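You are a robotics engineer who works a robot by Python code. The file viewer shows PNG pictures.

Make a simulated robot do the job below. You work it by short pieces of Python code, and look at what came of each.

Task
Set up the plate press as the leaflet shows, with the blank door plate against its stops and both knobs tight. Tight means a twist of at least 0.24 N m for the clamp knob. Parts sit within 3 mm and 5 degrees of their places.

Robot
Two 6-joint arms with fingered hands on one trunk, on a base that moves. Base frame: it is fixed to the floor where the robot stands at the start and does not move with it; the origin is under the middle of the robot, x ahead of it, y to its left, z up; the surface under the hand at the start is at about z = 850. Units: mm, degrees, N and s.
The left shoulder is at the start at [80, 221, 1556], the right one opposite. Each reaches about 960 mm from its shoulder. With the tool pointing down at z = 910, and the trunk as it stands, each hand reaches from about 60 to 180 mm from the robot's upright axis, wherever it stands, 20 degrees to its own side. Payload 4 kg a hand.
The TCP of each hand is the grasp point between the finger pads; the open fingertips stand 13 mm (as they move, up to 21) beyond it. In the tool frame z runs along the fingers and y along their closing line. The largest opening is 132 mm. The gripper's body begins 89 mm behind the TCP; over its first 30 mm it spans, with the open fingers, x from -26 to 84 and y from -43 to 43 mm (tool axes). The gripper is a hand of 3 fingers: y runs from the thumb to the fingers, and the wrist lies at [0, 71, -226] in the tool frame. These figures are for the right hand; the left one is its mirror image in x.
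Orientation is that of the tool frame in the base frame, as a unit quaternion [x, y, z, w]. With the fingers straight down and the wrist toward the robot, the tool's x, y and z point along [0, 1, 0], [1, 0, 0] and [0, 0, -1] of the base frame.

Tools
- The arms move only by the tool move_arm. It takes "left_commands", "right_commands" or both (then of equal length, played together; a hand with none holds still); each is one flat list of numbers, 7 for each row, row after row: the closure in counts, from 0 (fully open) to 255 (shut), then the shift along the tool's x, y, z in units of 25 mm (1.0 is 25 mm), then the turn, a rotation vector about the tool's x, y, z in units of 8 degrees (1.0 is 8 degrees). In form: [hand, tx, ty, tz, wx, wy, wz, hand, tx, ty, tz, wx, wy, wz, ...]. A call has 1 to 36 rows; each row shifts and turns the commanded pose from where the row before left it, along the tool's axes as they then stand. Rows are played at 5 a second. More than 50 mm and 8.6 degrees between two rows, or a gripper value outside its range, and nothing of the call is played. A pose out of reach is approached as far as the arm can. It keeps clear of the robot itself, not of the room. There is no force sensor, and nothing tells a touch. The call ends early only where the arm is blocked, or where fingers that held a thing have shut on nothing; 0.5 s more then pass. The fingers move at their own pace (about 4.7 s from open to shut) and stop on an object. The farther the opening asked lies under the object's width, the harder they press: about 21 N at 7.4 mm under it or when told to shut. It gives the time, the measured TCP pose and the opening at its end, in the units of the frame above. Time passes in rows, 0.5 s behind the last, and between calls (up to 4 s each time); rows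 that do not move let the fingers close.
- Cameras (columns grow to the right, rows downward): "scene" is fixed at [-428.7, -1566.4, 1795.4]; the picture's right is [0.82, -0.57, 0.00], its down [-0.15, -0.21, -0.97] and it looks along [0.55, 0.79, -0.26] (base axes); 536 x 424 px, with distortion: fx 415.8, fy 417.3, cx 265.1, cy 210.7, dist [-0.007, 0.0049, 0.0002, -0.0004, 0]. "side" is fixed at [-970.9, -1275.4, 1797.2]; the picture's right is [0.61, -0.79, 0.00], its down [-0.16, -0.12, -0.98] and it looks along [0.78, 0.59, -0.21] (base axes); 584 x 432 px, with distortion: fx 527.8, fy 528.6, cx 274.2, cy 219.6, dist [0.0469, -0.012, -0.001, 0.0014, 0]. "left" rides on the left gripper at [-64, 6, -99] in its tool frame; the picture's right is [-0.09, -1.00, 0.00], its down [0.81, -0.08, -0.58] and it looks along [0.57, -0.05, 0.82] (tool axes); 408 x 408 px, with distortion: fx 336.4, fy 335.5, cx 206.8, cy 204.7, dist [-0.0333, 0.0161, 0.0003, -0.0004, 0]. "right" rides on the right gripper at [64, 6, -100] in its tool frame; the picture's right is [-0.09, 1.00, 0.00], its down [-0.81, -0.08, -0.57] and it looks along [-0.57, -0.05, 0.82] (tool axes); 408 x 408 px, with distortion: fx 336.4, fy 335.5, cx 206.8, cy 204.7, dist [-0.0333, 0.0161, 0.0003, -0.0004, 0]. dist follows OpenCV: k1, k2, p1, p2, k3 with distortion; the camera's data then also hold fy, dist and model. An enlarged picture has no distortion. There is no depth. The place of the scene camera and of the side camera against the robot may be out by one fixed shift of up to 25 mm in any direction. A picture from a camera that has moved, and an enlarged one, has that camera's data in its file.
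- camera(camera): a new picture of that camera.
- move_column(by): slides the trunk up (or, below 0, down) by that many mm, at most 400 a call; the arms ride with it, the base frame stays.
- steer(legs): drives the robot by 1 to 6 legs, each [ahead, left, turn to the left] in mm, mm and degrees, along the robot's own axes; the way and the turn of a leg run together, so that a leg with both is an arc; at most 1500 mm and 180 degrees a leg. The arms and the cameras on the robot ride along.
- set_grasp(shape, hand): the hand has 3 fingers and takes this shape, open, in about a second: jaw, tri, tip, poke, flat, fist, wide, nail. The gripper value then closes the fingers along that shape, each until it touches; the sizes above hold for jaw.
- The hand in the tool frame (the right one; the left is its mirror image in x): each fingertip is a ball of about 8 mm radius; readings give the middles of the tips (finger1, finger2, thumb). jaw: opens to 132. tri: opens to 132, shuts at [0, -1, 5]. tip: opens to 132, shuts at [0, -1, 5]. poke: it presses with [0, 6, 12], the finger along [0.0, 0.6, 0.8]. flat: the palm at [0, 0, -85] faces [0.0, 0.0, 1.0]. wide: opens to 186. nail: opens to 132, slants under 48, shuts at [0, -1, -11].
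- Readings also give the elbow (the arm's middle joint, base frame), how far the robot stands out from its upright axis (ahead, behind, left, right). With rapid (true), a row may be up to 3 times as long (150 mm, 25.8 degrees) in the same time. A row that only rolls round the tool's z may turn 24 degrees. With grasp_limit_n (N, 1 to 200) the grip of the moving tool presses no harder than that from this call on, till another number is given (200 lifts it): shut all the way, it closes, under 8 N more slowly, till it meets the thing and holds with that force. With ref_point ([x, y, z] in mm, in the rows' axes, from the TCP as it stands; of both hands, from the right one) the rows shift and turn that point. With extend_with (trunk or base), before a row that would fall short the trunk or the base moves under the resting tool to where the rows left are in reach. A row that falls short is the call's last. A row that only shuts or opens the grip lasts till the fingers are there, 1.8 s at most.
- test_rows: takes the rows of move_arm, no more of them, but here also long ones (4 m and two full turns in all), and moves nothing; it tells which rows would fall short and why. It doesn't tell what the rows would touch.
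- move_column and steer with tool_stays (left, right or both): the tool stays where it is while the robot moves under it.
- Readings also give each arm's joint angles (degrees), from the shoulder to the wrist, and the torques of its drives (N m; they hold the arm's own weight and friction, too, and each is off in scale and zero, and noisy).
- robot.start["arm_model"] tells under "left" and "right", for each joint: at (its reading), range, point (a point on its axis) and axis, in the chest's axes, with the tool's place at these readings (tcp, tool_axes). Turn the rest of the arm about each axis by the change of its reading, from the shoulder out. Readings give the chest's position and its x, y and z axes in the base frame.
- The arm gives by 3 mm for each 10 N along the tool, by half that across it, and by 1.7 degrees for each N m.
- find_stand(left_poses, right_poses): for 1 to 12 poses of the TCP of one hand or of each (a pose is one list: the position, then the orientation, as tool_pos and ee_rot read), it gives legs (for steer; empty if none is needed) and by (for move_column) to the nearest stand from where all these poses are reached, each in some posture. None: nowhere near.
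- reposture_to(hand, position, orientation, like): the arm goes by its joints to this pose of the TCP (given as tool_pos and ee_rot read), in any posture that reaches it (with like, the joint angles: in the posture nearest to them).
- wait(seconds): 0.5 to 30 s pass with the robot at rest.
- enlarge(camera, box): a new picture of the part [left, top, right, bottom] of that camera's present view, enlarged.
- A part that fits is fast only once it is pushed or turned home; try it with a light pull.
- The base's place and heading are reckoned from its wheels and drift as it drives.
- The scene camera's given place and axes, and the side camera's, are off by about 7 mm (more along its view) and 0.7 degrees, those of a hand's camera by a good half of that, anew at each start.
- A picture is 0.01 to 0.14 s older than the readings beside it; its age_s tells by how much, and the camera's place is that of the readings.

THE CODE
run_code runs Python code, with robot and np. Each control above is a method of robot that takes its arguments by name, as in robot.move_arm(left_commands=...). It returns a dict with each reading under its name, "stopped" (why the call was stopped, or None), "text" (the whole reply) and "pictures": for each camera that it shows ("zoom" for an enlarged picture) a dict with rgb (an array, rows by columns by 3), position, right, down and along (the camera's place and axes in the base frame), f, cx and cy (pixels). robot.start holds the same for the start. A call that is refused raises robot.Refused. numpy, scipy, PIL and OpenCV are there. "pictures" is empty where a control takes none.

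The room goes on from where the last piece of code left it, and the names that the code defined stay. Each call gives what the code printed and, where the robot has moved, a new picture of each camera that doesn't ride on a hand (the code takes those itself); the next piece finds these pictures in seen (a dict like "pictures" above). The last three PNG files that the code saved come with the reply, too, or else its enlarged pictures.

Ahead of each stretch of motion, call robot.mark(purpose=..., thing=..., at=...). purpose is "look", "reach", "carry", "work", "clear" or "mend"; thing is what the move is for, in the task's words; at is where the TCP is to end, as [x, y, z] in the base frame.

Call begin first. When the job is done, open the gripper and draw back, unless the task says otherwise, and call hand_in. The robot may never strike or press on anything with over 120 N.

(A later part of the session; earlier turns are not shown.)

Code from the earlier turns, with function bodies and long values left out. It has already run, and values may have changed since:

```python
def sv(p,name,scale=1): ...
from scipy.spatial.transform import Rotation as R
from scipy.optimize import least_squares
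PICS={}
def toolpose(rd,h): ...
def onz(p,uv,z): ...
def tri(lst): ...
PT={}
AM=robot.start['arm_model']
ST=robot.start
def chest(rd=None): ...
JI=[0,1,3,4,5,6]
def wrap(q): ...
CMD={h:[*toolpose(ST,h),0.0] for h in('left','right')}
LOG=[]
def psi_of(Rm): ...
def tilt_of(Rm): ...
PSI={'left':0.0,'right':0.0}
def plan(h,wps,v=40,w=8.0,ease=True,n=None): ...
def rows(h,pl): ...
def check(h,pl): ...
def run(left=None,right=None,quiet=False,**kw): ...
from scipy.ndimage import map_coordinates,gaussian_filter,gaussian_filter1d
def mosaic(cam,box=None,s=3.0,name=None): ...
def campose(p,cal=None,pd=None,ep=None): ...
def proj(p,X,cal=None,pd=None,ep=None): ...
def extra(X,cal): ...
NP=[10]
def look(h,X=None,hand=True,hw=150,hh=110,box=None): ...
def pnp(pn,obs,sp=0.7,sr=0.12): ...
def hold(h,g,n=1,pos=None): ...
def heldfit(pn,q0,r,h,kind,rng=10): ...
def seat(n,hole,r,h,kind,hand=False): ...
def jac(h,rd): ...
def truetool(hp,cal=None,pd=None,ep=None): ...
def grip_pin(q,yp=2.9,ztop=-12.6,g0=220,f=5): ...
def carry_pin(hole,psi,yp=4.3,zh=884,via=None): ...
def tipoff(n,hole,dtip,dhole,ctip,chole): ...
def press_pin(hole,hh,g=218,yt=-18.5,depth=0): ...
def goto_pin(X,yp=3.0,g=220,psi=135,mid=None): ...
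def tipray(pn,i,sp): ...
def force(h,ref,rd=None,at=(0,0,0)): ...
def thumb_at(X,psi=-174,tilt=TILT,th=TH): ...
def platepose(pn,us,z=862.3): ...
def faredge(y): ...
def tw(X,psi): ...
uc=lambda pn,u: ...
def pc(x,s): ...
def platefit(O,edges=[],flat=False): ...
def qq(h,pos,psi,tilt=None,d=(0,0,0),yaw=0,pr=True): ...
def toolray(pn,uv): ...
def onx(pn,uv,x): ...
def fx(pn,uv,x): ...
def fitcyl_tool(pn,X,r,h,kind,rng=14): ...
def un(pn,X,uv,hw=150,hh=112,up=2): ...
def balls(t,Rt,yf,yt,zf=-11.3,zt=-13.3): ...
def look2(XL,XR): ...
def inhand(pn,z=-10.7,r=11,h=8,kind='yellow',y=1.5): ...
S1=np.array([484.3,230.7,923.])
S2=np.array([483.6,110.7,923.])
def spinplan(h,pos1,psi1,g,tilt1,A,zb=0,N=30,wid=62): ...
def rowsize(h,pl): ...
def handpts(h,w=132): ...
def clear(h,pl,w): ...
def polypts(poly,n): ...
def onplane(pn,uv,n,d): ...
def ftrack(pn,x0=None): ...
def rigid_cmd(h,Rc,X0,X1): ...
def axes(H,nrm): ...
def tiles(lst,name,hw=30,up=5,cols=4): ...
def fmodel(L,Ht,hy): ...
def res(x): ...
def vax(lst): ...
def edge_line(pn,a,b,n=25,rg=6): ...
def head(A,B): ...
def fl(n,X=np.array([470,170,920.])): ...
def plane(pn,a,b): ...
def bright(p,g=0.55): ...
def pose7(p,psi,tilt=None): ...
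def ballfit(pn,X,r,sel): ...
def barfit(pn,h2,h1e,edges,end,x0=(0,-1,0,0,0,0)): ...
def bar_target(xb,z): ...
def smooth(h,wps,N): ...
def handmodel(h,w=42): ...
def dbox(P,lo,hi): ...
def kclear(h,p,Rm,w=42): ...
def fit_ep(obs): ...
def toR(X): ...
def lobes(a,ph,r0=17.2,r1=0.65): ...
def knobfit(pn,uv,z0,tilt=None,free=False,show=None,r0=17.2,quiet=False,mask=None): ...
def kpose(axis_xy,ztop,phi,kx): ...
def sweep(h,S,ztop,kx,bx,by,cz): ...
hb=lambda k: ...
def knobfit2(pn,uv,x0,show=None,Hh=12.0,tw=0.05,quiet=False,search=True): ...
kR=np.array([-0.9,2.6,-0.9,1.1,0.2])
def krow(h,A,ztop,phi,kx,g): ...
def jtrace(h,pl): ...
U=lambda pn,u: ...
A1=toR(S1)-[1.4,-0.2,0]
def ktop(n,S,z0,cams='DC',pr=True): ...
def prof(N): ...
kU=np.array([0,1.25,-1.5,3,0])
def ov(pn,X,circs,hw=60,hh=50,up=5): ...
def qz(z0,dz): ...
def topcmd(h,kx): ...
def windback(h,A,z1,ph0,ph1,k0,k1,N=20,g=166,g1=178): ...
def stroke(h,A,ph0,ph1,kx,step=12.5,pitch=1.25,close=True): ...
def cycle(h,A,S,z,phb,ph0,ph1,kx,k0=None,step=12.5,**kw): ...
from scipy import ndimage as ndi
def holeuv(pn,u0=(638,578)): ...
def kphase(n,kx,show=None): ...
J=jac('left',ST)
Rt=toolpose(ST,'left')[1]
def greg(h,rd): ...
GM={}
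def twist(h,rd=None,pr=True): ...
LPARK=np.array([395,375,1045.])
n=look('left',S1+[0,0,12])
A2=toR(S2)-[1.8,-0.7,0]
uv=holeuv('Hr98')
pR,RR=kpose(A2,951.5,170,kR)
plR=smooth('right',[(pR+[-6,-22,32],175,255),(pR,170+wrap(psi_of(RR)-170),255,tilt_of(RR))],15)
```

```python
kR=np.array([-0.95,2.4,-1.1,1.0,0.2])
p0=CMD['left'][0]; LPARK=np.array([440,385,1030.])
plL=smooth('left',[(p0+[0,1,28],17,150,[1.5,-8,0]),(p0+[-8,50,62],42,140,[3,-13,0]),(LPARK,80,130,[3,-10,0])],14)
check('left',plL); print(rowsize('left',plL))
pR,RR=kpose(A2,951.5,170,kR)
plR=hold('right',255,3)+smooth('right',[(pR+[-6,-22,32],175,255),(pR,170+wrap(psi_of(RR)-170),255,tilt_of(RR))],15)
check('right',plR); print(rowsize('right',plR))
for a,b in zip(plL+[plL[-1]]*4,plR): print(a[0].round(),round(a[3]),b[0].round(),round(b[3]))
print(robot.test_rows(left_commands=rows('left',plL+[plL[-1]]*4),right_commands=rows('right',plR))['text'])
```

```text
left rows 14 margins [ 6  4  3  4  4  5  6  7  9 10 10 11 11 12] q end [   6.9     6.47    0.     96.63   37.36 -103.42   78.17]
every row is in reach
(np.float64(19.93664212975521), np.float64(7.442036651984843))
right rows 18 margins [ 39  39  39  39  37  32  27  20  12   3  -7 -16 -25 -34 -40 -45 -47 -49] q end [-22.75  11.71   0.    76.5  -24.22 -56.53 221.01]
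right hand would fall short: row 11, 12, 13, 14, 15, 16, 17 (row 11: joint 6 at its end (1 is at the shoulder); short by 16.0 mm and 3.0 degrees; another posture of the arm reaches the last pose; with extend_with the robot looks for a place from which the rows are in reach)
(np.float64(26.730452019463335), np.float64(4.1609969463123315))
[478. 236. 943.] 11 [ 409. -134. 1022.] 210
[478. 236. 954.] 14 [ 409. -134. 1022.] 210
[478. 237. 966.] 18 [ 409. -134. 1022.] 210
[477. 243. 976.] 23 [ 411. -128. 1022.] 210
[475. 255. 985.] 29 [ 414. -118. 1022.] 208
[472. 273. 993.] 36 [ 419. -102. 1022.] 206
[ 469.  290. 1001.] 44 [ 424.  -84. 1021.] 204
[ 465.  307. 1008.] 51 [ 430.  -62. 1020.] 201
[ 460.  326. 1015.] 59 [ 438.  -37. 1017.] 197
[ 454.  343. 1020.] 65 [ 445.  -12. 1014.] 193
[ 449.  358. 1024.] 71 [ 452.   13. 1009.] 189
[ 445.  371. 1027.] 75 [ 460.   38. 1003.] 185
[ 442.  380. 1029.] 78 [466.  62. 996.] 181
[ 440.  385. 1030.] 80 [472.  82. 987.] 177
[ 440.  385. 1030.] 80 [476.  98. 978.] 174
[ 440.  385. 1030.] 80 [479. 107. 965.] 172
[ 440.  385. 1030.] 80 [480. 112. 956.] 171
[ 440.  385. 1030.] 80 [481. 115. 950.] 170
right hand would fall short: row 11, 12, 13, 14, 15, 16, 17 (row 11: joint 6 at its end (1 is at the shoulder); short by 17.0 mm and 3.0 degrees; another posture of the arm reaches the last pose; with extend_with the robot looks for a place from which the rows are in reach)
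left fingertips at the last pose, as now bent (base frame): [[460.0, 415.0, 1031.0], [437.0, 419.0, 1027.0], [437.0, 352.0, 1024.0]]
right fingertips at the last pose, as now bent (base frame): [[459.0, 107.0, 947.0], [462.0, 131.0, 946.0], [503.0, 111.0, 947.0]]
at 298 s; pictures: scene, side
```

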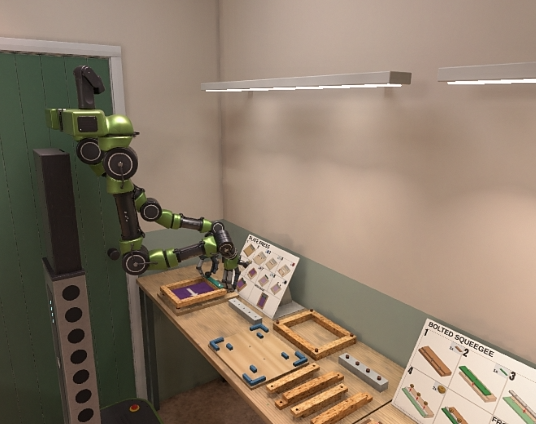

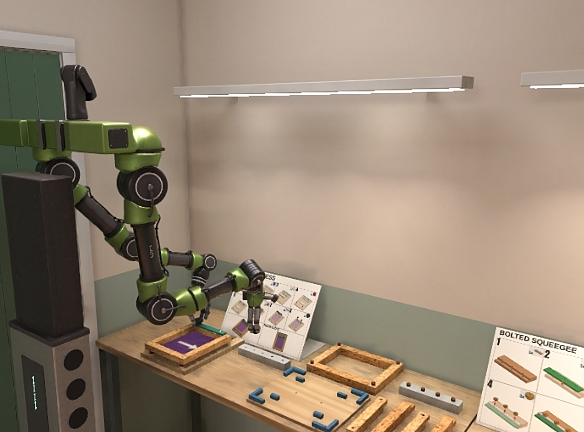

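```python
PSI['right']-=360
pR,RR=kpose(A2,951.5,145,kR); psR=145+wrap(psi_of(RR)-145)
for A_,zb in((6,0),(9,0),(12,0),(9,10),(12,15)):
    pl=spinplan('right',pR+[0,0,14],psR,255,tilt_of(RR),A_,zb=zb,N=22)
    Q=jtrace('right',pl); P=np.array([p[0] for p in pl]); print(A_,zb,'j5',Q[:,4].min().round(1),'j6',Q[-1,5].round(),'xmax',P[:,0].max().round(),'zmin',P[:,2].min().round(),rowsize('right',pl))
plR=hold('right',255,1)+spinplan('right',pR+[0,0,14],psR,255,tilt_of(RR),10,zb=5,N=22)
dz=[0]*(len(plR)-2)+[1.5,5]
plR=[(p[0]-[0,0,d],)+tuple(p[1:]) for p,d in zip(plR,dz)]+[(pR+[0,0,d],RR,255,psR) for d in(4.5,1.5,0)]
pL2=plL+[plL[-1]]*(len(plR)-len(plL)); wv=np.array([0,71,-226.])
for a,b in zip(pL2,plR): print(a[0].round(),round(a[3]),b[0].round(),round(b[3]),'wrists apart',np.linalg.norm(a[0]+a[1]@wv-b[0]-b[1]@wv).round(),'cam',(b[0]+b[1]@[84,0,-89]).round())
check('right',plR)
print(robot.test_rows(left_commands=rows('left',pL2),right_commands=rows('right',plR))['text'])
```

```text
6 0 j5 -131.7 j6 -113.0 xmax 480.0 zmin 964.0 (np.float64(30.403703916737594), np.float64(14.472669389774676))
9 0 j5 -128.9 j6 -113.0 xmax 480.0 zmin 964.0 (np.float64(29.850608988307542), np.float64(14.512635126807321))
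12 0 j5 -126.0 j6 -113.0 xmax 480.0 zmin 964.0 (np.float64(29.30251475065092), np.float64(14.569386988752376))
9 10 j5 -130.5 j6 -113.0 xmax 480.0 zmin 964.0 (np.float64(30.02901174650004), np.float64(14.512635126807321))
12 15 j5 -128.5 j6 -113.0 xmax 480.0 zmin 964.0 (np.float64(29.601570394972654), np.float64(14.569386988752376))
[478. 236. 943.] 11 [ 409. -134. 1022.] -150 wrists apart 461.0 cam [ 452. -206. 1111.]
[478. 236. 954.] 14 [ 407. -121. 1022.] -144 wrists apart 451.0 cam [ 456. -189. 1111.]
[478. 237. 966.] 18 [ 401.  -98. 1020.] -132 wrists apart 436.0 cam [ 463. -155. 1109.]
[477. 243. 976.] 23 [ 391.  -72. 1018.] -118 wrists apart 424.0 cam [ 465. -111. 1108.]
[475. 255. 985.] 29 [ 380.  -50. 1016.] -103 wrists apart 420.0 cam [ 460.  -70. 1106.]
[472. 273. 993.] 36 [ 368.  -33. 1014.] -89 wrists apart 422.0 cam [ 450.  -31. 1105.]
[ 469.  290. 1001.] 44 [ 359.  -19. 1011.] -75 wrists apart 426.0 cam [ 436.    3. 1103.]
[ 465.  307. 1008.] 51 [ 351.  -10. 1007.] -60 wrists apart 431.0 cam [ 418.   32. 1101.]
[ 460.  326. 1015.] 59 [ 347.   -4. 1003.] -46 wrists apart 436.0 cam [ 399.   54. 1098.]
[ 454.  343. 1020.] 65 [346.  -1. 999.] -31 wrists apart 439.0 cam [ 379.   70. 1093.]
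[ 449.  358. 1024.] 71 [348.  -0. 995.] -17 wrists apart 440.0 cam [ 359.   79. 1088.]
[ 445.  371. 1027.] 75 [353.  -0. 991.] -2 wrists apart 438.0 cam [ 342.   82. 1081.]
[ 442.  380. 1029.] 78 [358.  -0. 988.] 12 wrists apart 432.0 cam [ 326.   79. 1075.]
[ 440.  385. 1030.] 80 [365.  -0. 985.] 27 wrists apart 422.0 cam [ 314.   72. 1070.]
[ 440.  385. 1030.] 80 [373.   1. 984.] 41 wrists apart 407.0 cam [ 307.   61. 1067.]
[ 440.  385. 1030.] 80 [384.   4. 982.] 55 wrists apart 391.0 cam [ 306.   49. 1066.]
[ 440.  385. 1030.] 80 [396.  11. 981.] 70 wrists apart 376.0 cam [ 312.   37. 1065.]
[ 440.  385. 1030.] 80 [411.  21. 978.] 84 wrists apart 361.0 cam [ 324.   27. 1064.]
[ 440.  385. 1030.] 80 [428.  36. 976.] 99 wrists apart 346.0 cam [ 343.   22. 1063.]
[ 440.  385. 1030.] 80 [445.  56. 972.] 113 wrists apart 331.0 cam [ 368.   22. 1060.]
[ 440.  385. 1030.] 80 [462.  80. 969.] 128 wrists apart 316.0 cam [ 396.   28. 1057.]
[ 440.  385. 1030.] 80 [475. 103. 964.] 139 wrists apart 305.0 cam [ 421.   38. 1053.]
[ 440.  385. 1030.] 80 [480. 114. 959.] 145 wrists apart 300.0 cam [ 433.   44. 1048.]
[ 440.  385. 1030.] 80 [480. 114. 955.] 145 wrists apart 301.0 cam [ 433.   44. 1044.]
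[ 440.  385. 1030.] 80 [480. 114. 952.] 145 wrists apart 302.0 cam [ 433.   44. 1041.]
[ 440.  385. 1030.] 80 [480. 114. 950.] 145 wrists apart 302.0 cam [ 433.   44. 1039.]
right rows 26 margins [ 39  37  32  25  19  12   5  -1  -6 -10 -13 -14 -13 -12  -9  -4   2   8  16  25  33  40  44  45  45  46] q end [ -25.17   15.08    0.     71.9   -35.73  -69.45 -111.68]
right hand would fall short: row 9, 10, 11, 12, 13, 14, 15, 16, 17, 18, 19, 20, 21, 22, 23, 24, 25, 26 (row 9: joint 5 at its end (1 is at the shoulder); short by 7.0 mm and 14.0 degrees; another posture of the arm reaches the last pose; with extend_with the robot looks for a place from which the rows are in reach)
right hand would fall short: row 9, 10, 11, 12, 13, 14, 15, 16, 17, 18, 19, 20, 21, 22, 23, 24, 25, 26 (row 9: joint 5 at its end (1 is at the shoulder); short by 7.0 mm and 14.0 degrees; another posture of the arm reaches the last pose; with extend_with the robot looks for a place from which the rows are in reach)
left fingertips at the last pose, as now bent (base frame): [[460.0, 415.0, 1031.0], [437.0, 419.0, 1027.0], [437.0, 352.0, 1024.0]]
right fingertips at the last pose, as now bent (base frame): [[457.0, 116.0, 947.0], [470.0, 137.0, 946.0], [499.0, 102.0, 947.0]]
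at 298 s; pictures: scene, side
```

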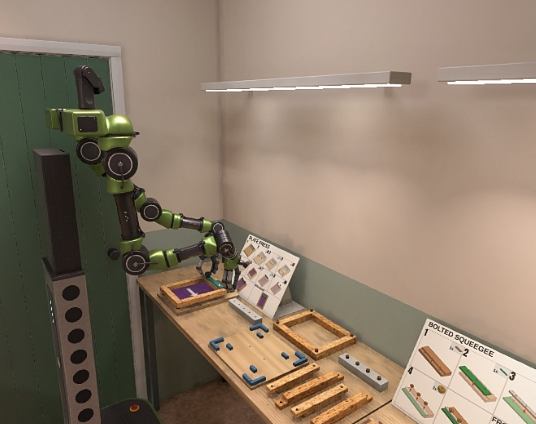

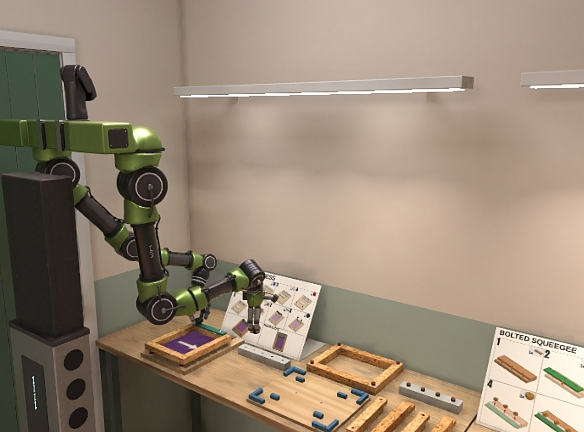

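```python
def flow(h,wps,N):
    pr=plan(h,wps,ease=False,n=400); return [pr[max(0,int(round(x*400))-1)] for x in prof(N)]
plR=hold('right',255,1)+flow('right',[([455,-70,992],-75,255,[0,-5,0]),([478,0,974],0,255,[1,-9,0]),([481,68,968],75,255,[1,-5,0]),(pR+[0,0,14],psR,255,tilt_of(RR))],22)
dz=[0]*(len(plR)-2)+[1.5,5]
plR=[(p[0]-[0,0,d],)+tuple(p[1:]) for p,d in zip(plR,dz)]+[(pR+[0,0,d],RR,255,psR) for d in(4.5,1.5,0)]
pL2=plL+[plL[-1]]*(len(plR)-len(plL))
for a,b in zip(pL2,plR): print(a[0].round(),round(a[3]),b[0].round(),round(b[3]),'wrists apart',np.linalg.norm(a[0]+a[1]@wv-b[0]-b[1]@wv).round(),'cam',(b[0]+b[1]@[84,0,-89]).round(),'wrist',(b[0]+b[1]@wv).round())
check('right',plR); print(rowsize('right',plR))
print(robot.test_rows(left_commands=rows('left',pL2),right_commands=rows('right',plR))['text'])
```

```text
[478. 236. 943.] 11 [ 409. -134. 1022.] -150 wrists apart 461.0 cam [ 452. -206. 1111.] wrist [ 348. -169. 1249.]
[478. 236. 954.] 14 [ 413. -130. 1020.] -144 wrists apart 455.0 cam [ 461. -198. 1109.] wrist [ 354. -170. 1246.]
[478. 237. 966.] 18 [ 421. -120. 1015.] -133 wrists apart 450.0 cam [ 480. -178. 1105.] wrist [ 368. -172. 1240.]
[477. 243. 976.] 23 [ 431. -108. 1008.] -119 wrists apart 447.0 cam [ 502. -148. 1100.] wrist [ 389. -170. 1233.]
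[475. 255. 985.] 29 [ 440.  -96. 1002.] -105 wrists apart 452.0 cam [ 516. -117. 1096.] wrist [ 410. -165. 1227.]
[472. 273. 993.] 36 [448. -83. 997.] -90 wrists apart 460.0 cam [ 526.  -83. 1092.] wrist [ 432. -154. 1222.]
[ 469.  290. 1001.] 44 [455. -70. 992.] -75 wrists apart 467.0 cam [ 528.  -49. 1088.] wrist [ 453. -139. 1219.]
[ 465.  307. 1008.] 51 [461. -57. 988.] -61 wrists apart 471.0 cam [ 524.  -16. 1084.] wrist [ 472. -119. 1216.]
[ 460.  326. 1015.] 59 [467. -43. 983.] -46 wrists apart 473.0 cam [ 516.   15. 1080.] wrist [ 488.  -95. 1214.]
[ 454.  343. 1020.] 65 [472. -30. 980.] -32 wrists apart 471.0 cam [ 503.   41. 1075.] wrist [ 500.  -70. 1212.]
[ 449.  358. 1024.] 71 [475. -16. 977.] -17 wrists apart 463.0 cam [ 486.   63. 1070.] wrist [ 509.  -40. 1210.]
[ 445.  371. 1027.] 75 [478.  -2. 974.] -2 wrists apart 449.0 cam [ 467.   80. 1064.] wrist [ 513.   -9. 1209.]
[ 442.  380. 1029.] 78 [479.  12. 973.] 12 wrists apart 429.0 cam [ 447.   92. 1059.] wrist [ 513.   23. 1207.]
[ 440.  385. 1030.] 80 [480.  26. 971.] 27 wrists apart 404.0 cam [ 429.   99. 1055.] wrist [ 510.   54. 1205.]
[ 440.  385. 1030.] 80 [480.  39. 970.] 41 wrists apart 377.0 cam [ 414.  101. 1052.] wrist [ 504.   82. 1202.]
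[ 440.  385. 1030.] 80 [481.  52. 969.] 56 wrists apart 351.0 cam [ 402.   98. 1051.] wrist [ 495.  107. 1199.]
[ 440.  385. 1030.] 80 [481.  65. 968.] 71 wrists apart 329.0 cam [ 394.   91. 1050.] wrist [ 484.  128. 1197.]
[ 440.  385. 1030.] 80 [481.  76. 967.] 85 wrists apart 312.0 cam [ 391.   81. 1050.] wrist [ 470.  143. 1194.]
[ 440.  385. 1030.] 80 [481.  86. 967.] 100 wrists apart 301.0 cam [ 393.   70. 1050.] wrist [ 456.  153. 1193.]
[ 440.  385. 1030.] 80 [481.  96. 966.] 114 wrists apart 295.0 cam [ 401.   60. 1051.] wrist [ 444.  157. 1192.]
[ 440.  385. 1030.] 80 [481. 105. 965.] 129 wrists apart 294.0 cam [ 414.   51. 1052.] wrist [ 433.  157. 1191.]
[ 440.  385. 1030.] 80 [480. 112. 963.] 140 wrists apart 297.0 cam [ 427.   46. 1051.] wrist [ 427.  154. 1190.]
[ 440.  385. 1030.] 80 [480. 114. 959.] 145 wrists apart 300.0 cam [ 433.   44. 1048.] wrist [ 425.  152. 1187.]
[ 440.  385. 1030.] 80 [480. 114. 955.] 145 wrists apart 301.0 cam [ 433.   44. 1044.] wrist [ 425.  152. 1182.]
[ 440.  385. 1030.] 80 [480. 114. 952.] 145 wrists apart 302.0 cam [ 433.   44. 1041.] wrist [ 425.  152. 1179.]
[ 440.  385. 1030.] 80 [480. 114. 950.] 145 wrists apart 302.0 cam [ 433.   44. 1039.] wrist [ 425.  152. 1178.]
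right rows 26 margins [39 37 33 27 21 15  9  4  0 -2 -4 -5 -4 -3 -1  3  8 14 21 27 35 41 44 45 45 46] q end [ -25.17   15.08    0.     71.9   -35.73  -69.45 -111.68]
right hand would fall short: row 10, 11, 12, 13, 14, 15, 16, 17, 18, 19, 20, 21 (row 10: joint 5 at its end (1 is at the shoulder); short by 10.0 mm and 11.0 degrees; another posture of the arm reaches the last pose; with extend_with the robot looks for a place from which the rows are in reach)
(np.float64(17.279445816633494), np.float64(14.764102715044583))
right hand would fall short: row 10, 11, 12, 13, 14, 15, 16, 17, 18, 19, 20, 21 (row 10: joint 5 at its end (1 is at the shoulder); short by 10.0 mm and 11.0 degrees; another posture of the arm reaches the last pose; with extend_with the robot looks for a place from which the rows are in reach)
left fingertips at the last pose, as now bent (base frame): [[460.0, 415.0, 1031.0], [437.0, 419.0, 1027.0], [437.0, 352.0, 1024.0]]
right fingertips at the last pose, as now bent (base frame): [[457.0, 116.0, 947.0], [470.0, 137.0, 946.0], [499.0, 102.0, 947.0]]
at 298 s; pictures: scene, side
```

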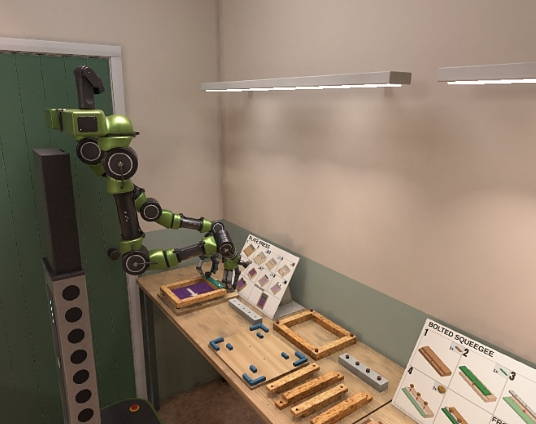

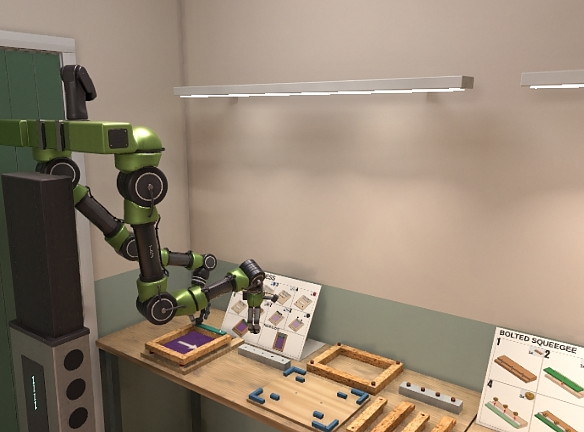

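```python
plR=hold('right',255,1)+flow('right',[([475,-72,988],-75,255,[0,-7,0]),([520,0,966],0,255,[1,-13,0]),([505,68,966],75,255,[1,-7,0]),(pR+[0,0,14],psR,255,tilt_of(RR))],22)
dz=[0]*(len(plR)-2)+[1.5,5]
plR=[(p[0]-[0,0,d],)+tuple(p[1:]) for p,d in zip(plR,dz)]+[(pR+[0,0,d],RR,255,psR) for d in(4.5,1.5,0)]
check('right',plR); print(rowsize('right',plR)); Q=jtrace('right',plR)
if Q[:,4].min()>-112.5:
    robot.mark(purpose='carry',thing='right clamp knob',at=[float(v) for v in pR])
    run(left=plL,right=plR,rapid=True,grasp_limit_n=14)
    n=look('right',S2+[0,0,12]); ktop(n,S2,951); kphase(n,kR); twist('right')
```

```text
right rows 26 margins [39 38 34 28 23 17 12  8  5  4  3  3  3  4  5  8 12 17 23 29 36 41 44 45 45 46] q end [ -25.17   15.08    0.     71.9   -35.73  -69.45 -111.68]
every row is in reach
(np.float64(19.668214756114278), np.float64(14.79632621855919))
left t 304.5 pos [ 441.3  385.5 1031.6] err [1.3 0.5 1.6] psi 80.09 tilt [ 2.71 -9.91] w 63.5 tips [[-11.6, 40.1, 4.5], [11.9, 38.6, 5.2], [-0.1, -40.8, 4.4]] 
   q [7.0, 6.4, 0.0, 97.1, 37.6, -103.6, 78.4] tau [-1.78, 8.82, 2.11, 4.87, 0.48, -0.06, -0.23] chest [-80.1, 169.1, 1584.1]
right t 304.5 pos [481.5 115.  951. ] err [1.25 0.63 0.65] psi 144.92 tilt [0.96 0.63] w 29.0 tips [[12.0, 21.2, 4.2], [-11.4, 21.7, 5.0], [-0.1, -21.8, 2.3]] 
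   q [-25.2, 14.5, 0.0, 73.0, -35.7, -69.7, -111.8] tau [0.15, 14.76, -0.61, 7.52, -0.52, -0.05, -0.12] chest [-80.1, 169.1, 1584.1]
  >> left joints allow a turn about the tool's z of: [20.0, -90.0]
  >> right joints allow a turn about the tool's z of: [300.0, -40.0]
pictures 99
knob (camera, score, sideways, top z) [('D', 0.58, -1.1, 953.2), ('C', 0.58, -1.0, 953.6)]
99 hole [636.8 585.8] knob [-1.09  2.31 -1.09  0.99  0.21 19.95]
t 304.5 hand on knob: F [-0.5 -0.3  2. ] clockwise twist -0.00 +- 0.05
at 304 s; pictures: scene, side, a.png, b.png, c.png
```

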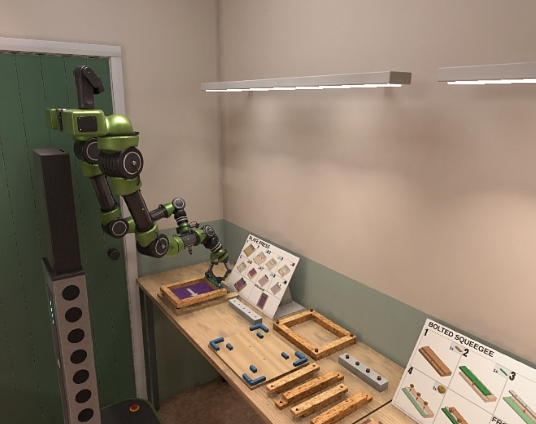

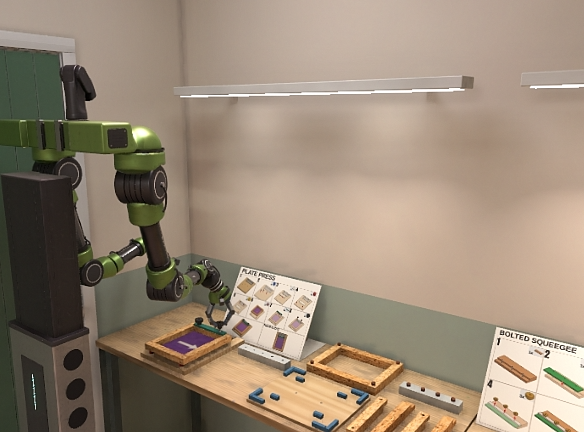

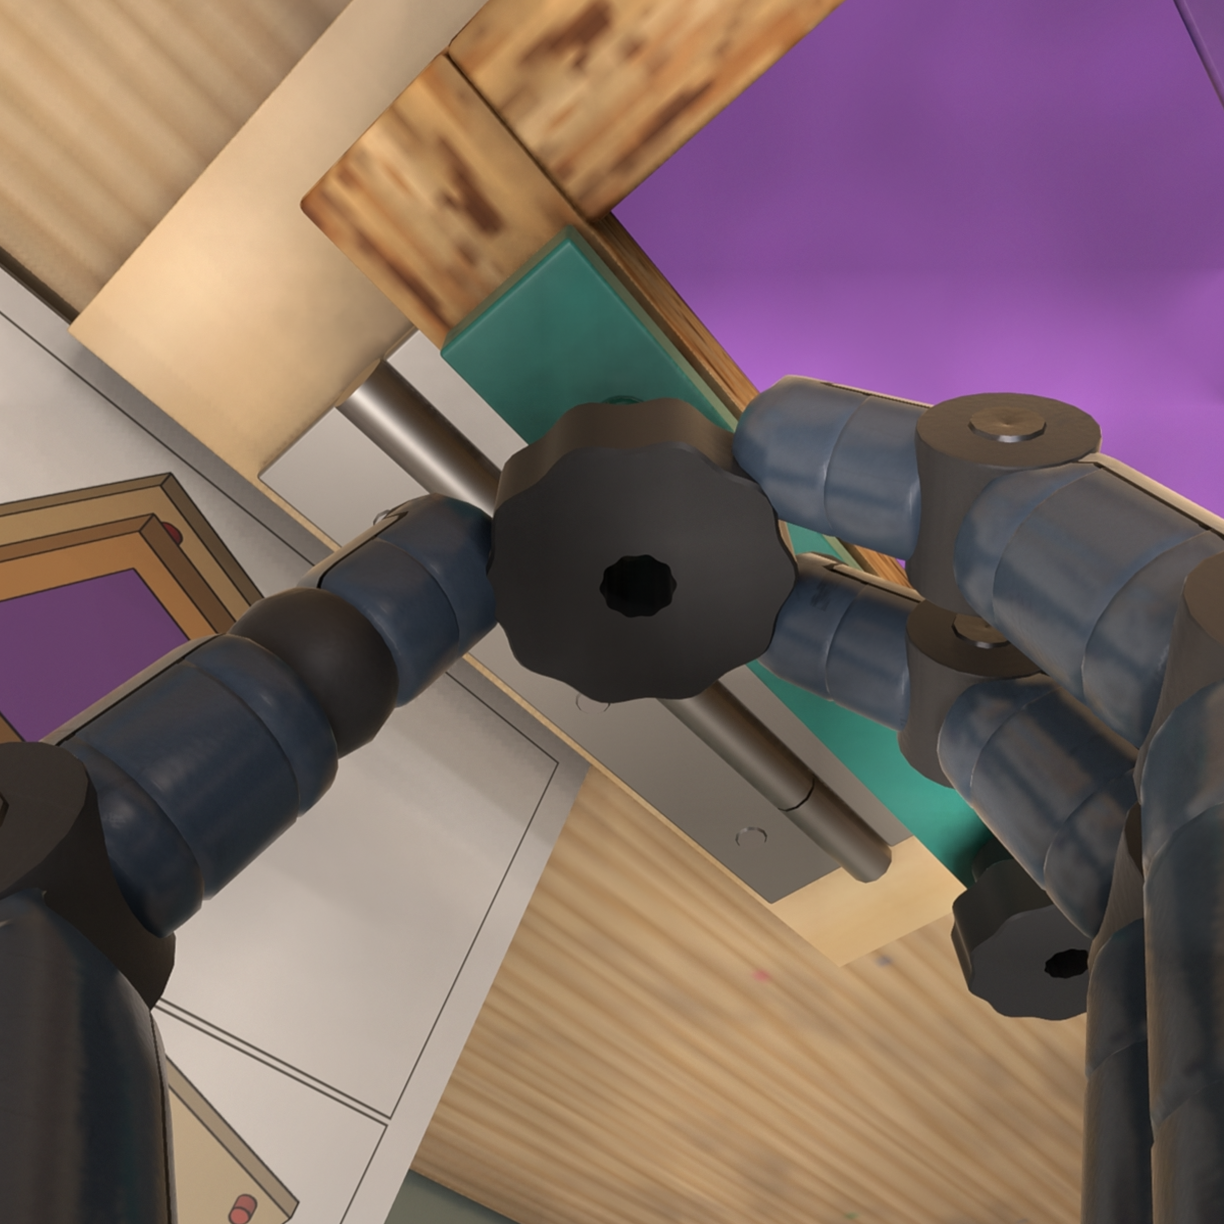

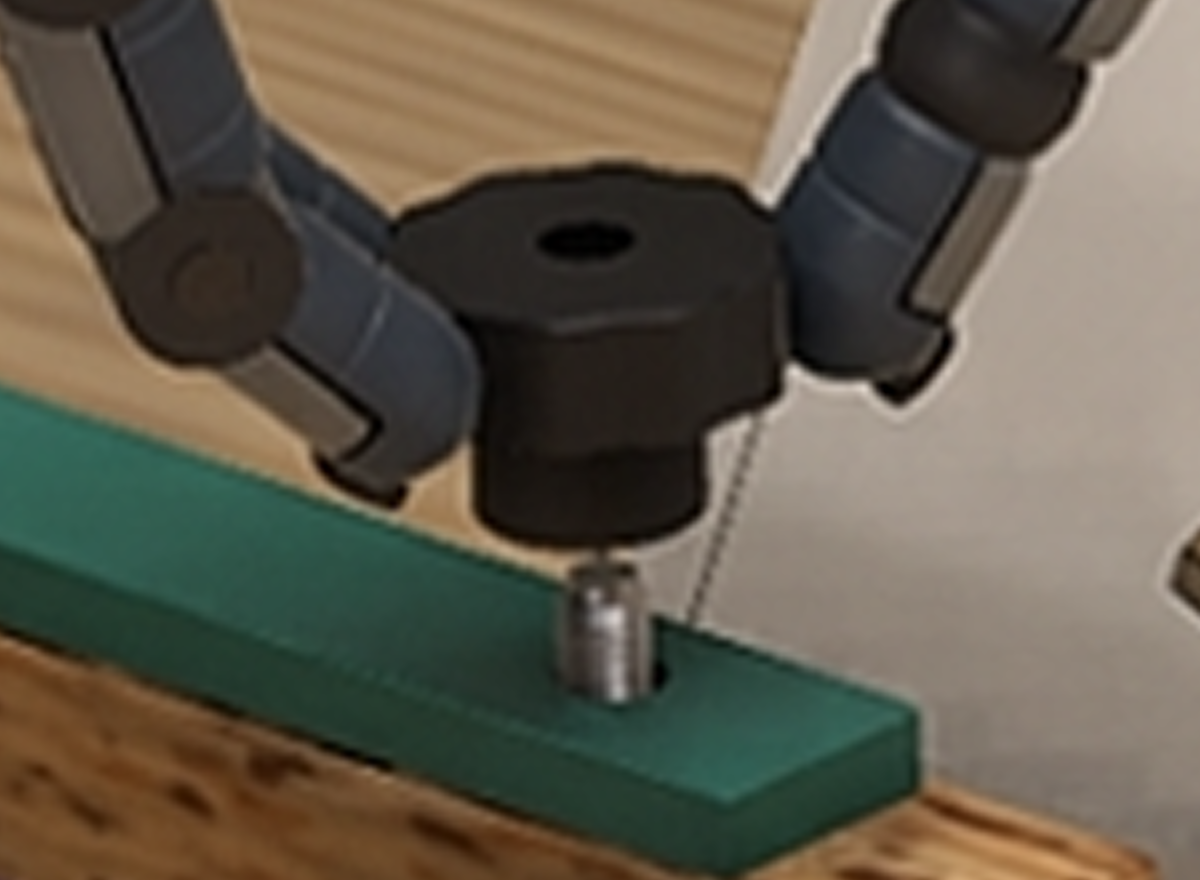

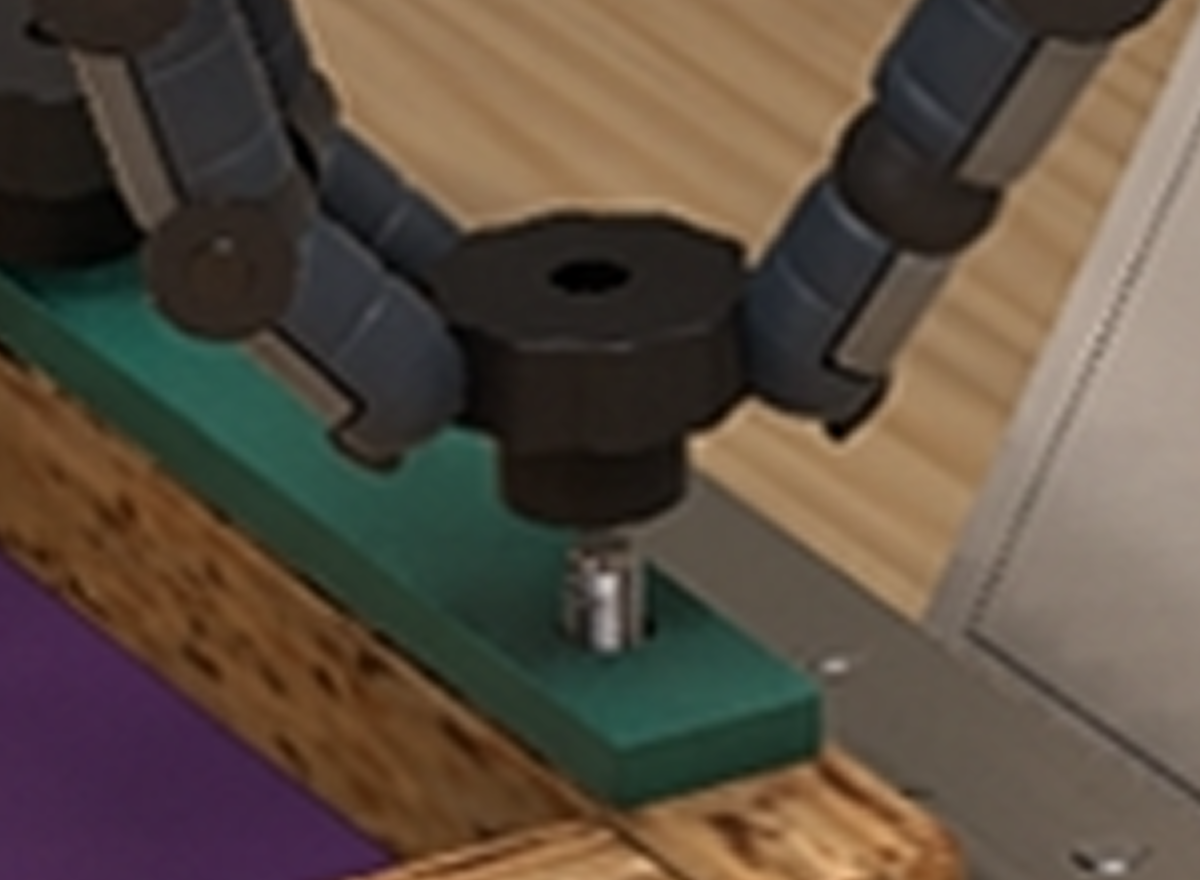

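```python
X=S2+[0,0,12]
for pn,uvs in(('D99',[(731,803),(921,708)]),('C99',[(621,752),(821,690)])):
    u=proj(PICS[pn],X); x0,y0=int(u[0]-150),int(u[1]-110)
    for uv in uvs: print(pn,onz(PICS[pn],(x0+uv[0]/4,y0+uv[1]/4),914))
for uv,z in(((568,236),914),((442,354),914),((1066,963),938.3),((301,205),906),((69,329),868.15),((842,966),868.15)): print(uv,onz(PICS['H99'],uv,z))
t,Rt=truetool('H99'); print(t+Rt@kR[:3])
print([k for k in PT]); 
tiles([('H99',u) for u in((568,236),(442,354),(1066,963),(301,205),(69,329),(842,966),(751,837),(259,474))],'a.png')
```

```text
D99 [470.54  84.38 914.  ]
D99 [494.4   84.68 914.  ]
C99 [470.31  83.89 914.  ]
C99 [494.59  85.17 914.  ]
(568, 236) [470.8   85.53 914.  ]
(442, 354) [494.21  85.59 914.  ]
(1066, 963) [484.44 229.43 938.3 ]
(301, 205) [496.19  60.65 906.  ]
(69, 329) [558.08  46.05 868.15]
(842, 966) [559.32 294.64 868.15]
[483.21 112.21 951.93]
['B1', 'B2', 'B3', 'R1', 'R2', 'bFL', 'bFR', 'bH1', 'bH2', 'bNR', 'bNRb', 'fFL', 'fFR', 'fFRb', 'fH1', 'fH2', 'g1', 'g1b', 'g2', 'g3', 'g4', 'hB1', 'hB2', 'hB3', 'hR1', 'hR2', 'hd1', 'hd1b', 'hd2', 'hd3', 'hd4', 'k1', 'k2', 'lfNL', 'lfNR', 'o1', 'o2', 'o3', 'pNL', 's1b', 's1t', 's2b', 's2t', 'sc1', 'sc2', 'sc3', 'w1', 'w2', 'pFL', 'dot1', 'dot2', 'pNR', 'ft', 'bNL']
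at 304 s; pictures: a.png
```

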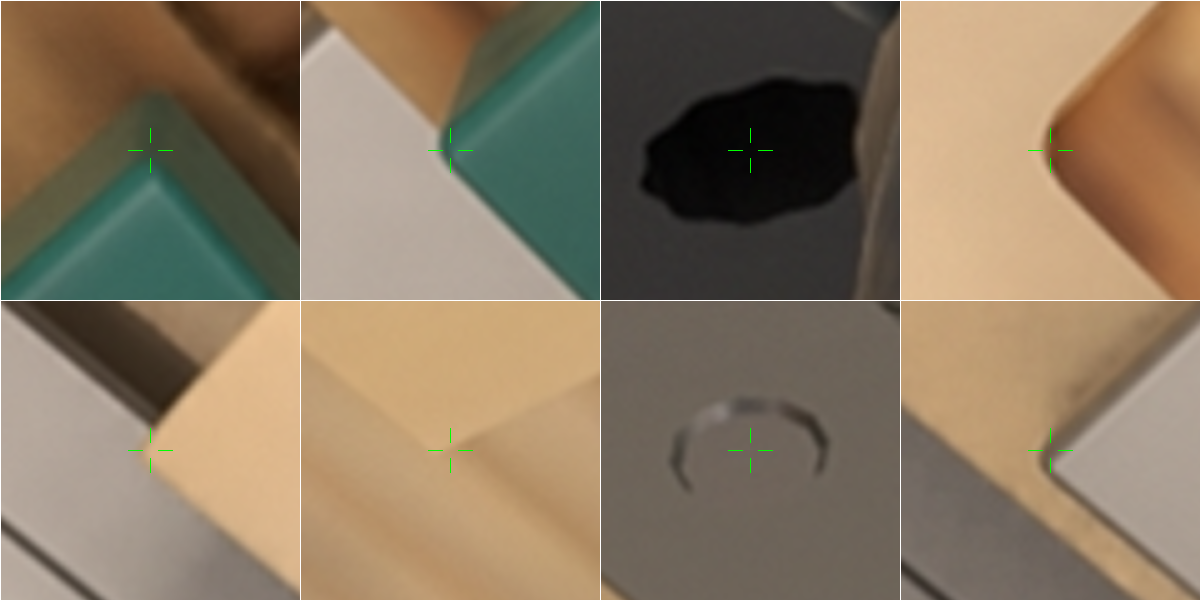

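```python
print({k:PT[k] for k in('bFL','bFR','sc1','sc2','sc3','s1t','s2t')})
obs=[(np.r_[S1[:2],938.3],(1067.5,963),1),(PT['bFR'],(67,329),1),(PT['bFL'],(840,966),1),([470.4,84.6,914],(568.5,237),2.5),([494.4,84.9,914],(440,354),2.5)]
k=min(('sc1','sc2','sc3'),key=lambda k:np.linalg.norm(proj(PICS['H99'],PT[k])-[751,838])); print(k,proj(PICS['H99'],PT[k]))
if np.linalg.norm(proj(PICS['H99'],PT[k])-[751,838])<10: obs.append((PT[k],(751,839),1))
t,Rt=pnp('H99',obs,sp=1.2,sr=0.2); K=t+Rt@kR[:3]; print(K,K-S2)
uv=holeuv('H99'); L=[('H99',uv)]
for c,s,a,z in ktop(99,S2,951):
    p=PICS[f'{c}99']; o=campose(p)[0]; v=(S2-o)*[1,1,0]; v/=np.linalg.norm(v); L.append((p,proj(p,np.r_[S2[:2],z]+a*np.array([v[1],-v[0],0]))))
print(tri(L),tri(L)-S2)
```

```text
{'bFL': array([559.94, 294.68, 868.17]), 'bFR': array([558.66,  45.22, 868.1 ]), 'sc1': array([543.75, 229.28, 872.45]), 'sc2': array([543.27, 169.13, 872.91]), 'sc3': array([543.43, 110.45, 871.94]), 's1t': array([484.59, 230.69, 922.96]), 's2t': array([484.03, 110.84, 922.46])}
sc1 [750.5  835.59]
pnp H99 pd [-0.34  0.02 -1.15  0.04  0.06  0.  ] res [ 0.53  1.2   0.34  0.93 -0.38  0.26 -1.06 -4.74  0.32 -0.02 -0.74 -3.8 ] 
  true tool [484.31 109.37 951.69] minus reading [ 2.81 -5.63  0.69] psi 144.46 [0.89 0.56]
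[482.92 111.52 952.84] [-0.68  0.82 29.84]
knob (camera, score, sideways, top z) [('D', 0.58, -1.1, 953.2), ('C', 0.58, -1.0, 953.6)]
[482.79 111.29 953.4 ] [-0.81  0.59 30.4 ]
at 304 s; pictures: none, as the robot has not moved
```

```python
A2=A2+[0.9,-0.65,0]; ZR=1.7
pl=[krow('right',A2,z-ZR,145,kR,255) for z in(951.5,948.5,946,944.3,943.3)]
robot.mark(purpose='carry',thing='right clamp knob',at=[float(v) for v in pl[-1][0]])
run(right=pl)
n=look('right',S2+[0,0,12]); ktop(n,S2,944); kphase(n,kR); twist('right')
```

```text
right t 305.7 pos [481.8 113.1 941. ] err [ 0.65 -0.62  0.55] psi 144.87 tilt [0.81 0.68] w 29.0 tips [[12.0, 21.2, 4.2], [-11.4, 21.7, 5.0], [-0.1, -21.8, 2.3]] 
   q [-25.0, 14.9, 0.0, 70.7, -36.0, -68.1, -110.7] tau [0.33, 14.95, -0.54, 7.5, -0.87, -0.09, -0.15] chest [-80.1, 169.5, 1584.1]
  >> right joints allow a turn about the tool's z of: [300.0, -40.0]
pictures 100
knob (camera, score, sideways, top z) [('D', 0.59, -0.2, 943.2), ('C', 0.58, -0.4, 943.4)]
100 hole [638.9 585.9] knob [-0.83  2.58 -1.57  1.    0.21 19.39]
t 305.7 hand on knob: F [ 0.  -1.2  2.6] clockwise twist 0.04 +- 0.05
at 306 s; pictures: scene, side, a.png, b.png, c.png
```

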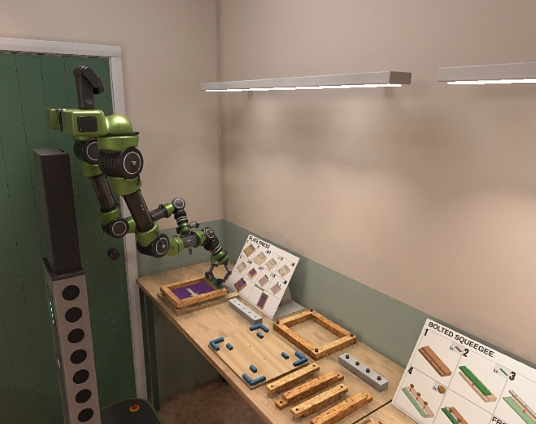

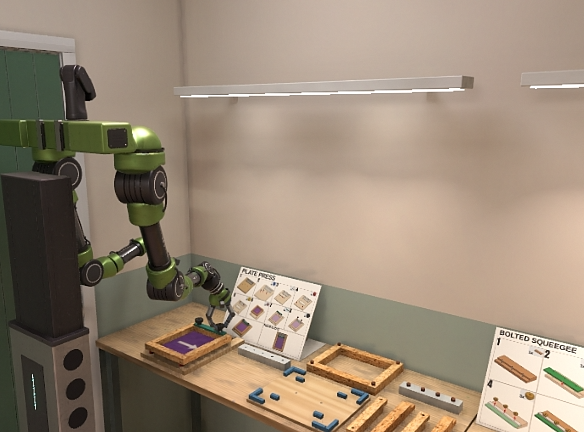

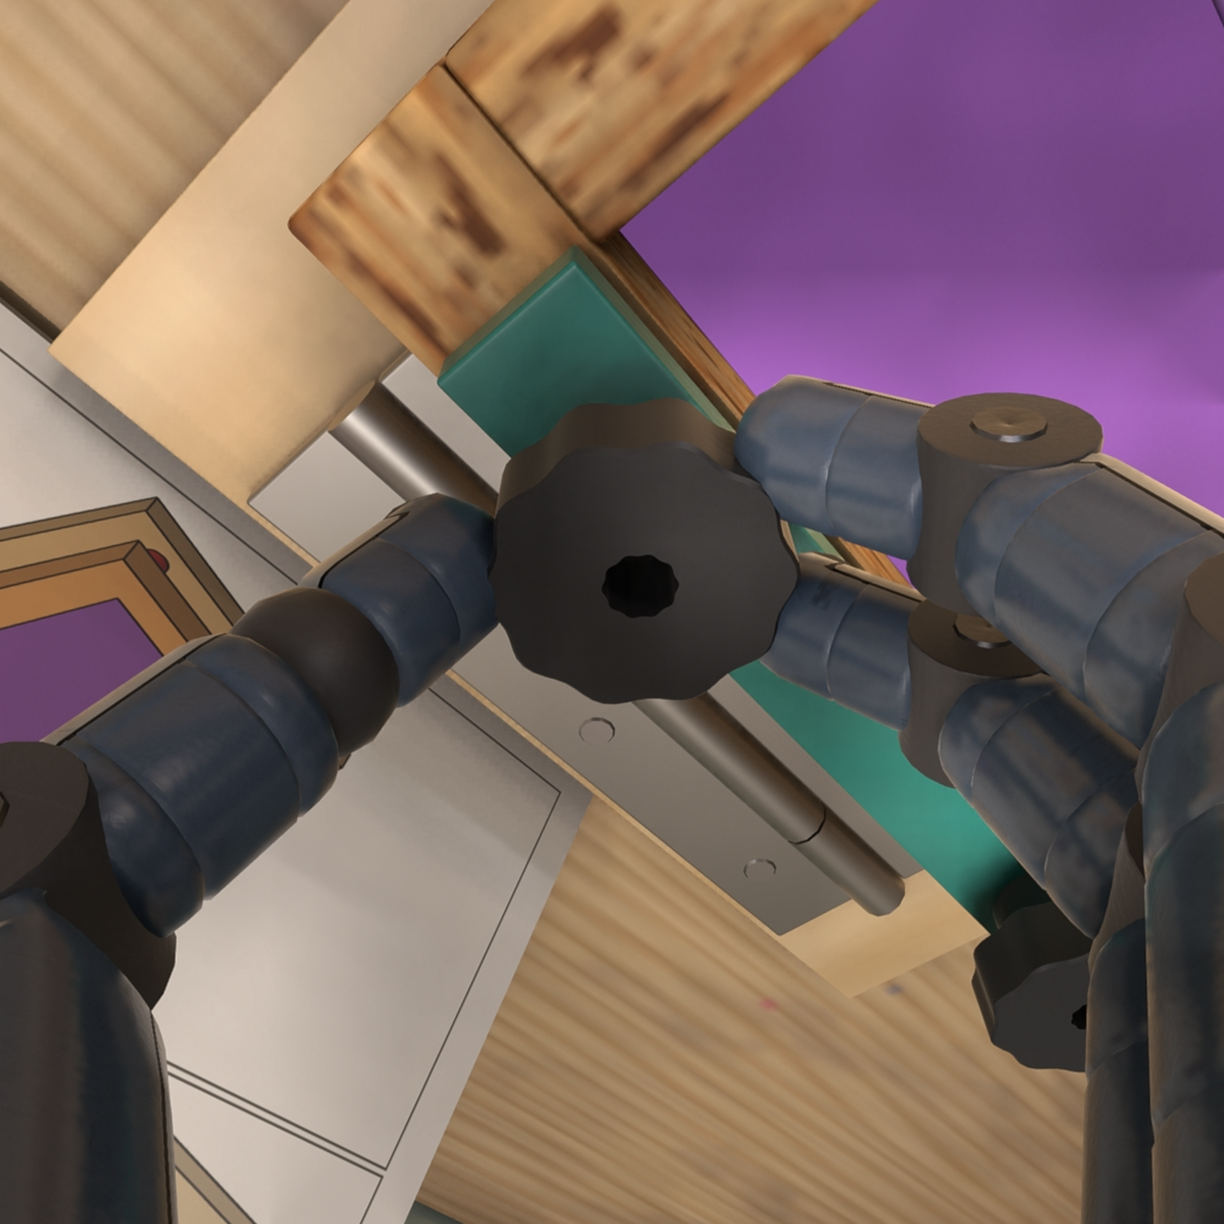

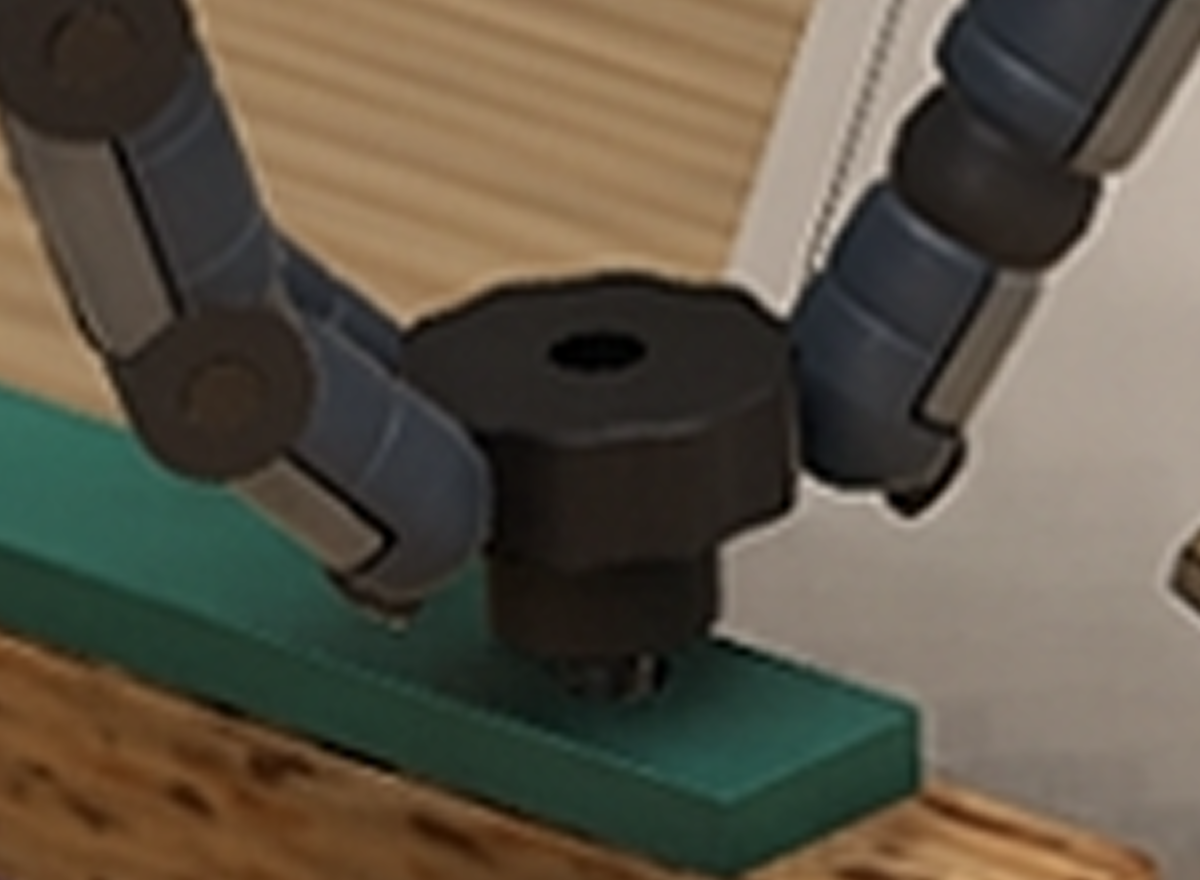

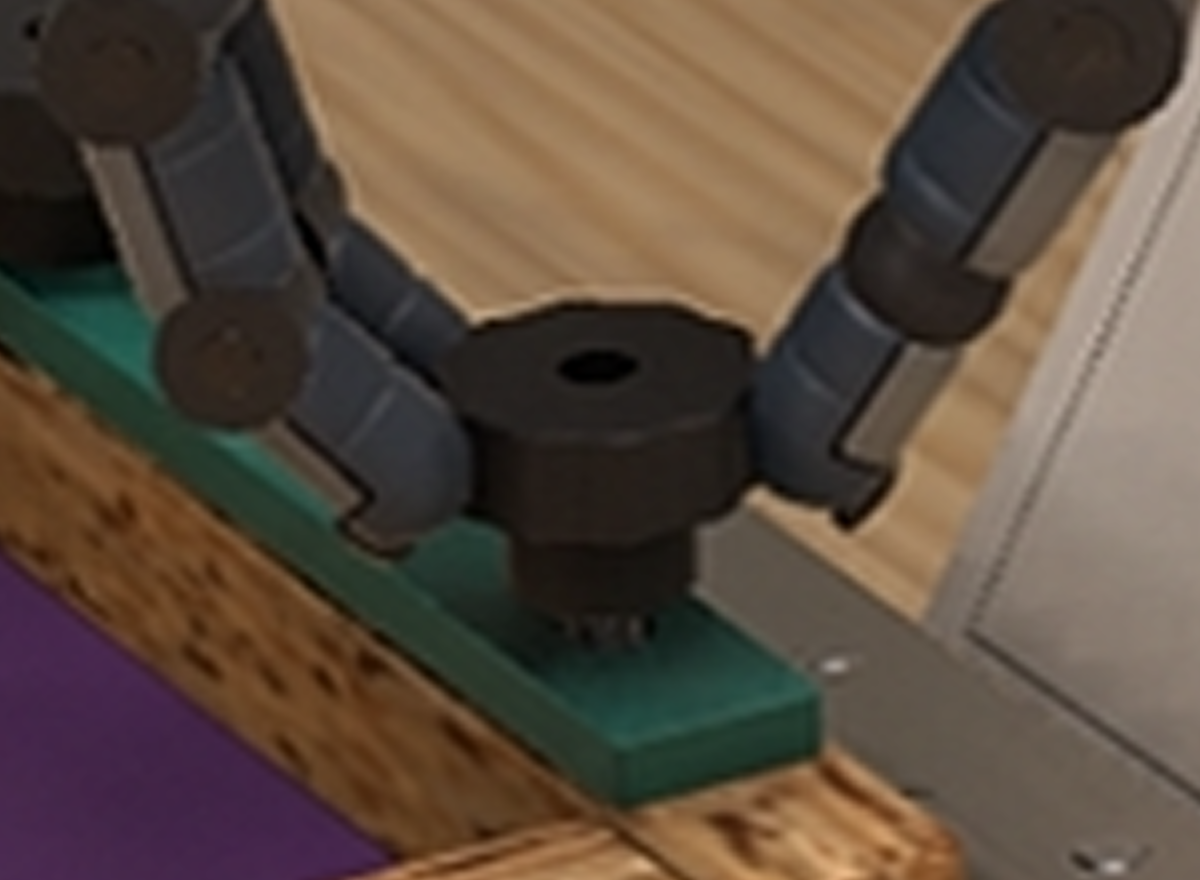

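```python
z0=topcmd('right',kR); a=np.r_[0.25,0.45,0.6,0.7,0.8,0.9,np.ones(19),0.75,0.35]; s=np.cumsum(a)/a.sum()
pl=[krow('right',A2,qz(z0-1.8*min(1,(i+1)/3),-1.0*x),145-291*x,kR,255) for i,x in enumerate(s)]
print(rowsize('right',pl)); check('right',pl)
robot.mark(purpose='work',thing='right clamp knob',at=[float(v) for v in pl[-1][0]])
run(right=pl,rapid=True)
n=look('right',S2+[0,0,12]); ktop(n,S2,942); kphase(n,kR); twist('right')
```

```text
(np.float64(0.6836826721988081), np.float64(12.22689075630254))
right rows 27 margins [46 42 38 34 28 23 17 13 10  8  7  6  6  7  8 10 13 17 22 28 34 41 48 48 33 21 15] q end [-16.21  11.3    0.    74.97  14.55 -49.56 156.99]
every row is in reach
right t 311.6 pos [483.2 116.7 940.2] err [0.96 0.3  2.45] psi -145.79 tilt [-0.49  1.04] w 29.7 tips [[12.0, 21.2, 4.2], [-11.4, 21.7, 5.0], [0.0, -20.5, 2.9]] 
   q [-16.6, 10.9, 0.0, 75.9, 14.1, -50.0, 157.4] tau [-0.54, 14.5, -0.6, 7.64, 0.09, 0.87, -0.09] chest [-81.6, 168.4, 1585.5]
  >> right joints allow a turn about the tool's z of: [10.0, -150.0]
pictures 101
knob (camera, score, sideways, top z) [('D', -0.06, 3.5, 944.1), ('C', -0.29, 2.1, 938.05)]
101 hole [644.2 587.6] knob [-0.56  3.19 -2.5   0.99  0.23 19.2 ]
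t 311.6 hand on knob: F [ 2.8  2.  -1.6] clockwise twist -0.01 +- 0.06
at 312 s; pictures: scene, side, a.png, b.png, c.png
```

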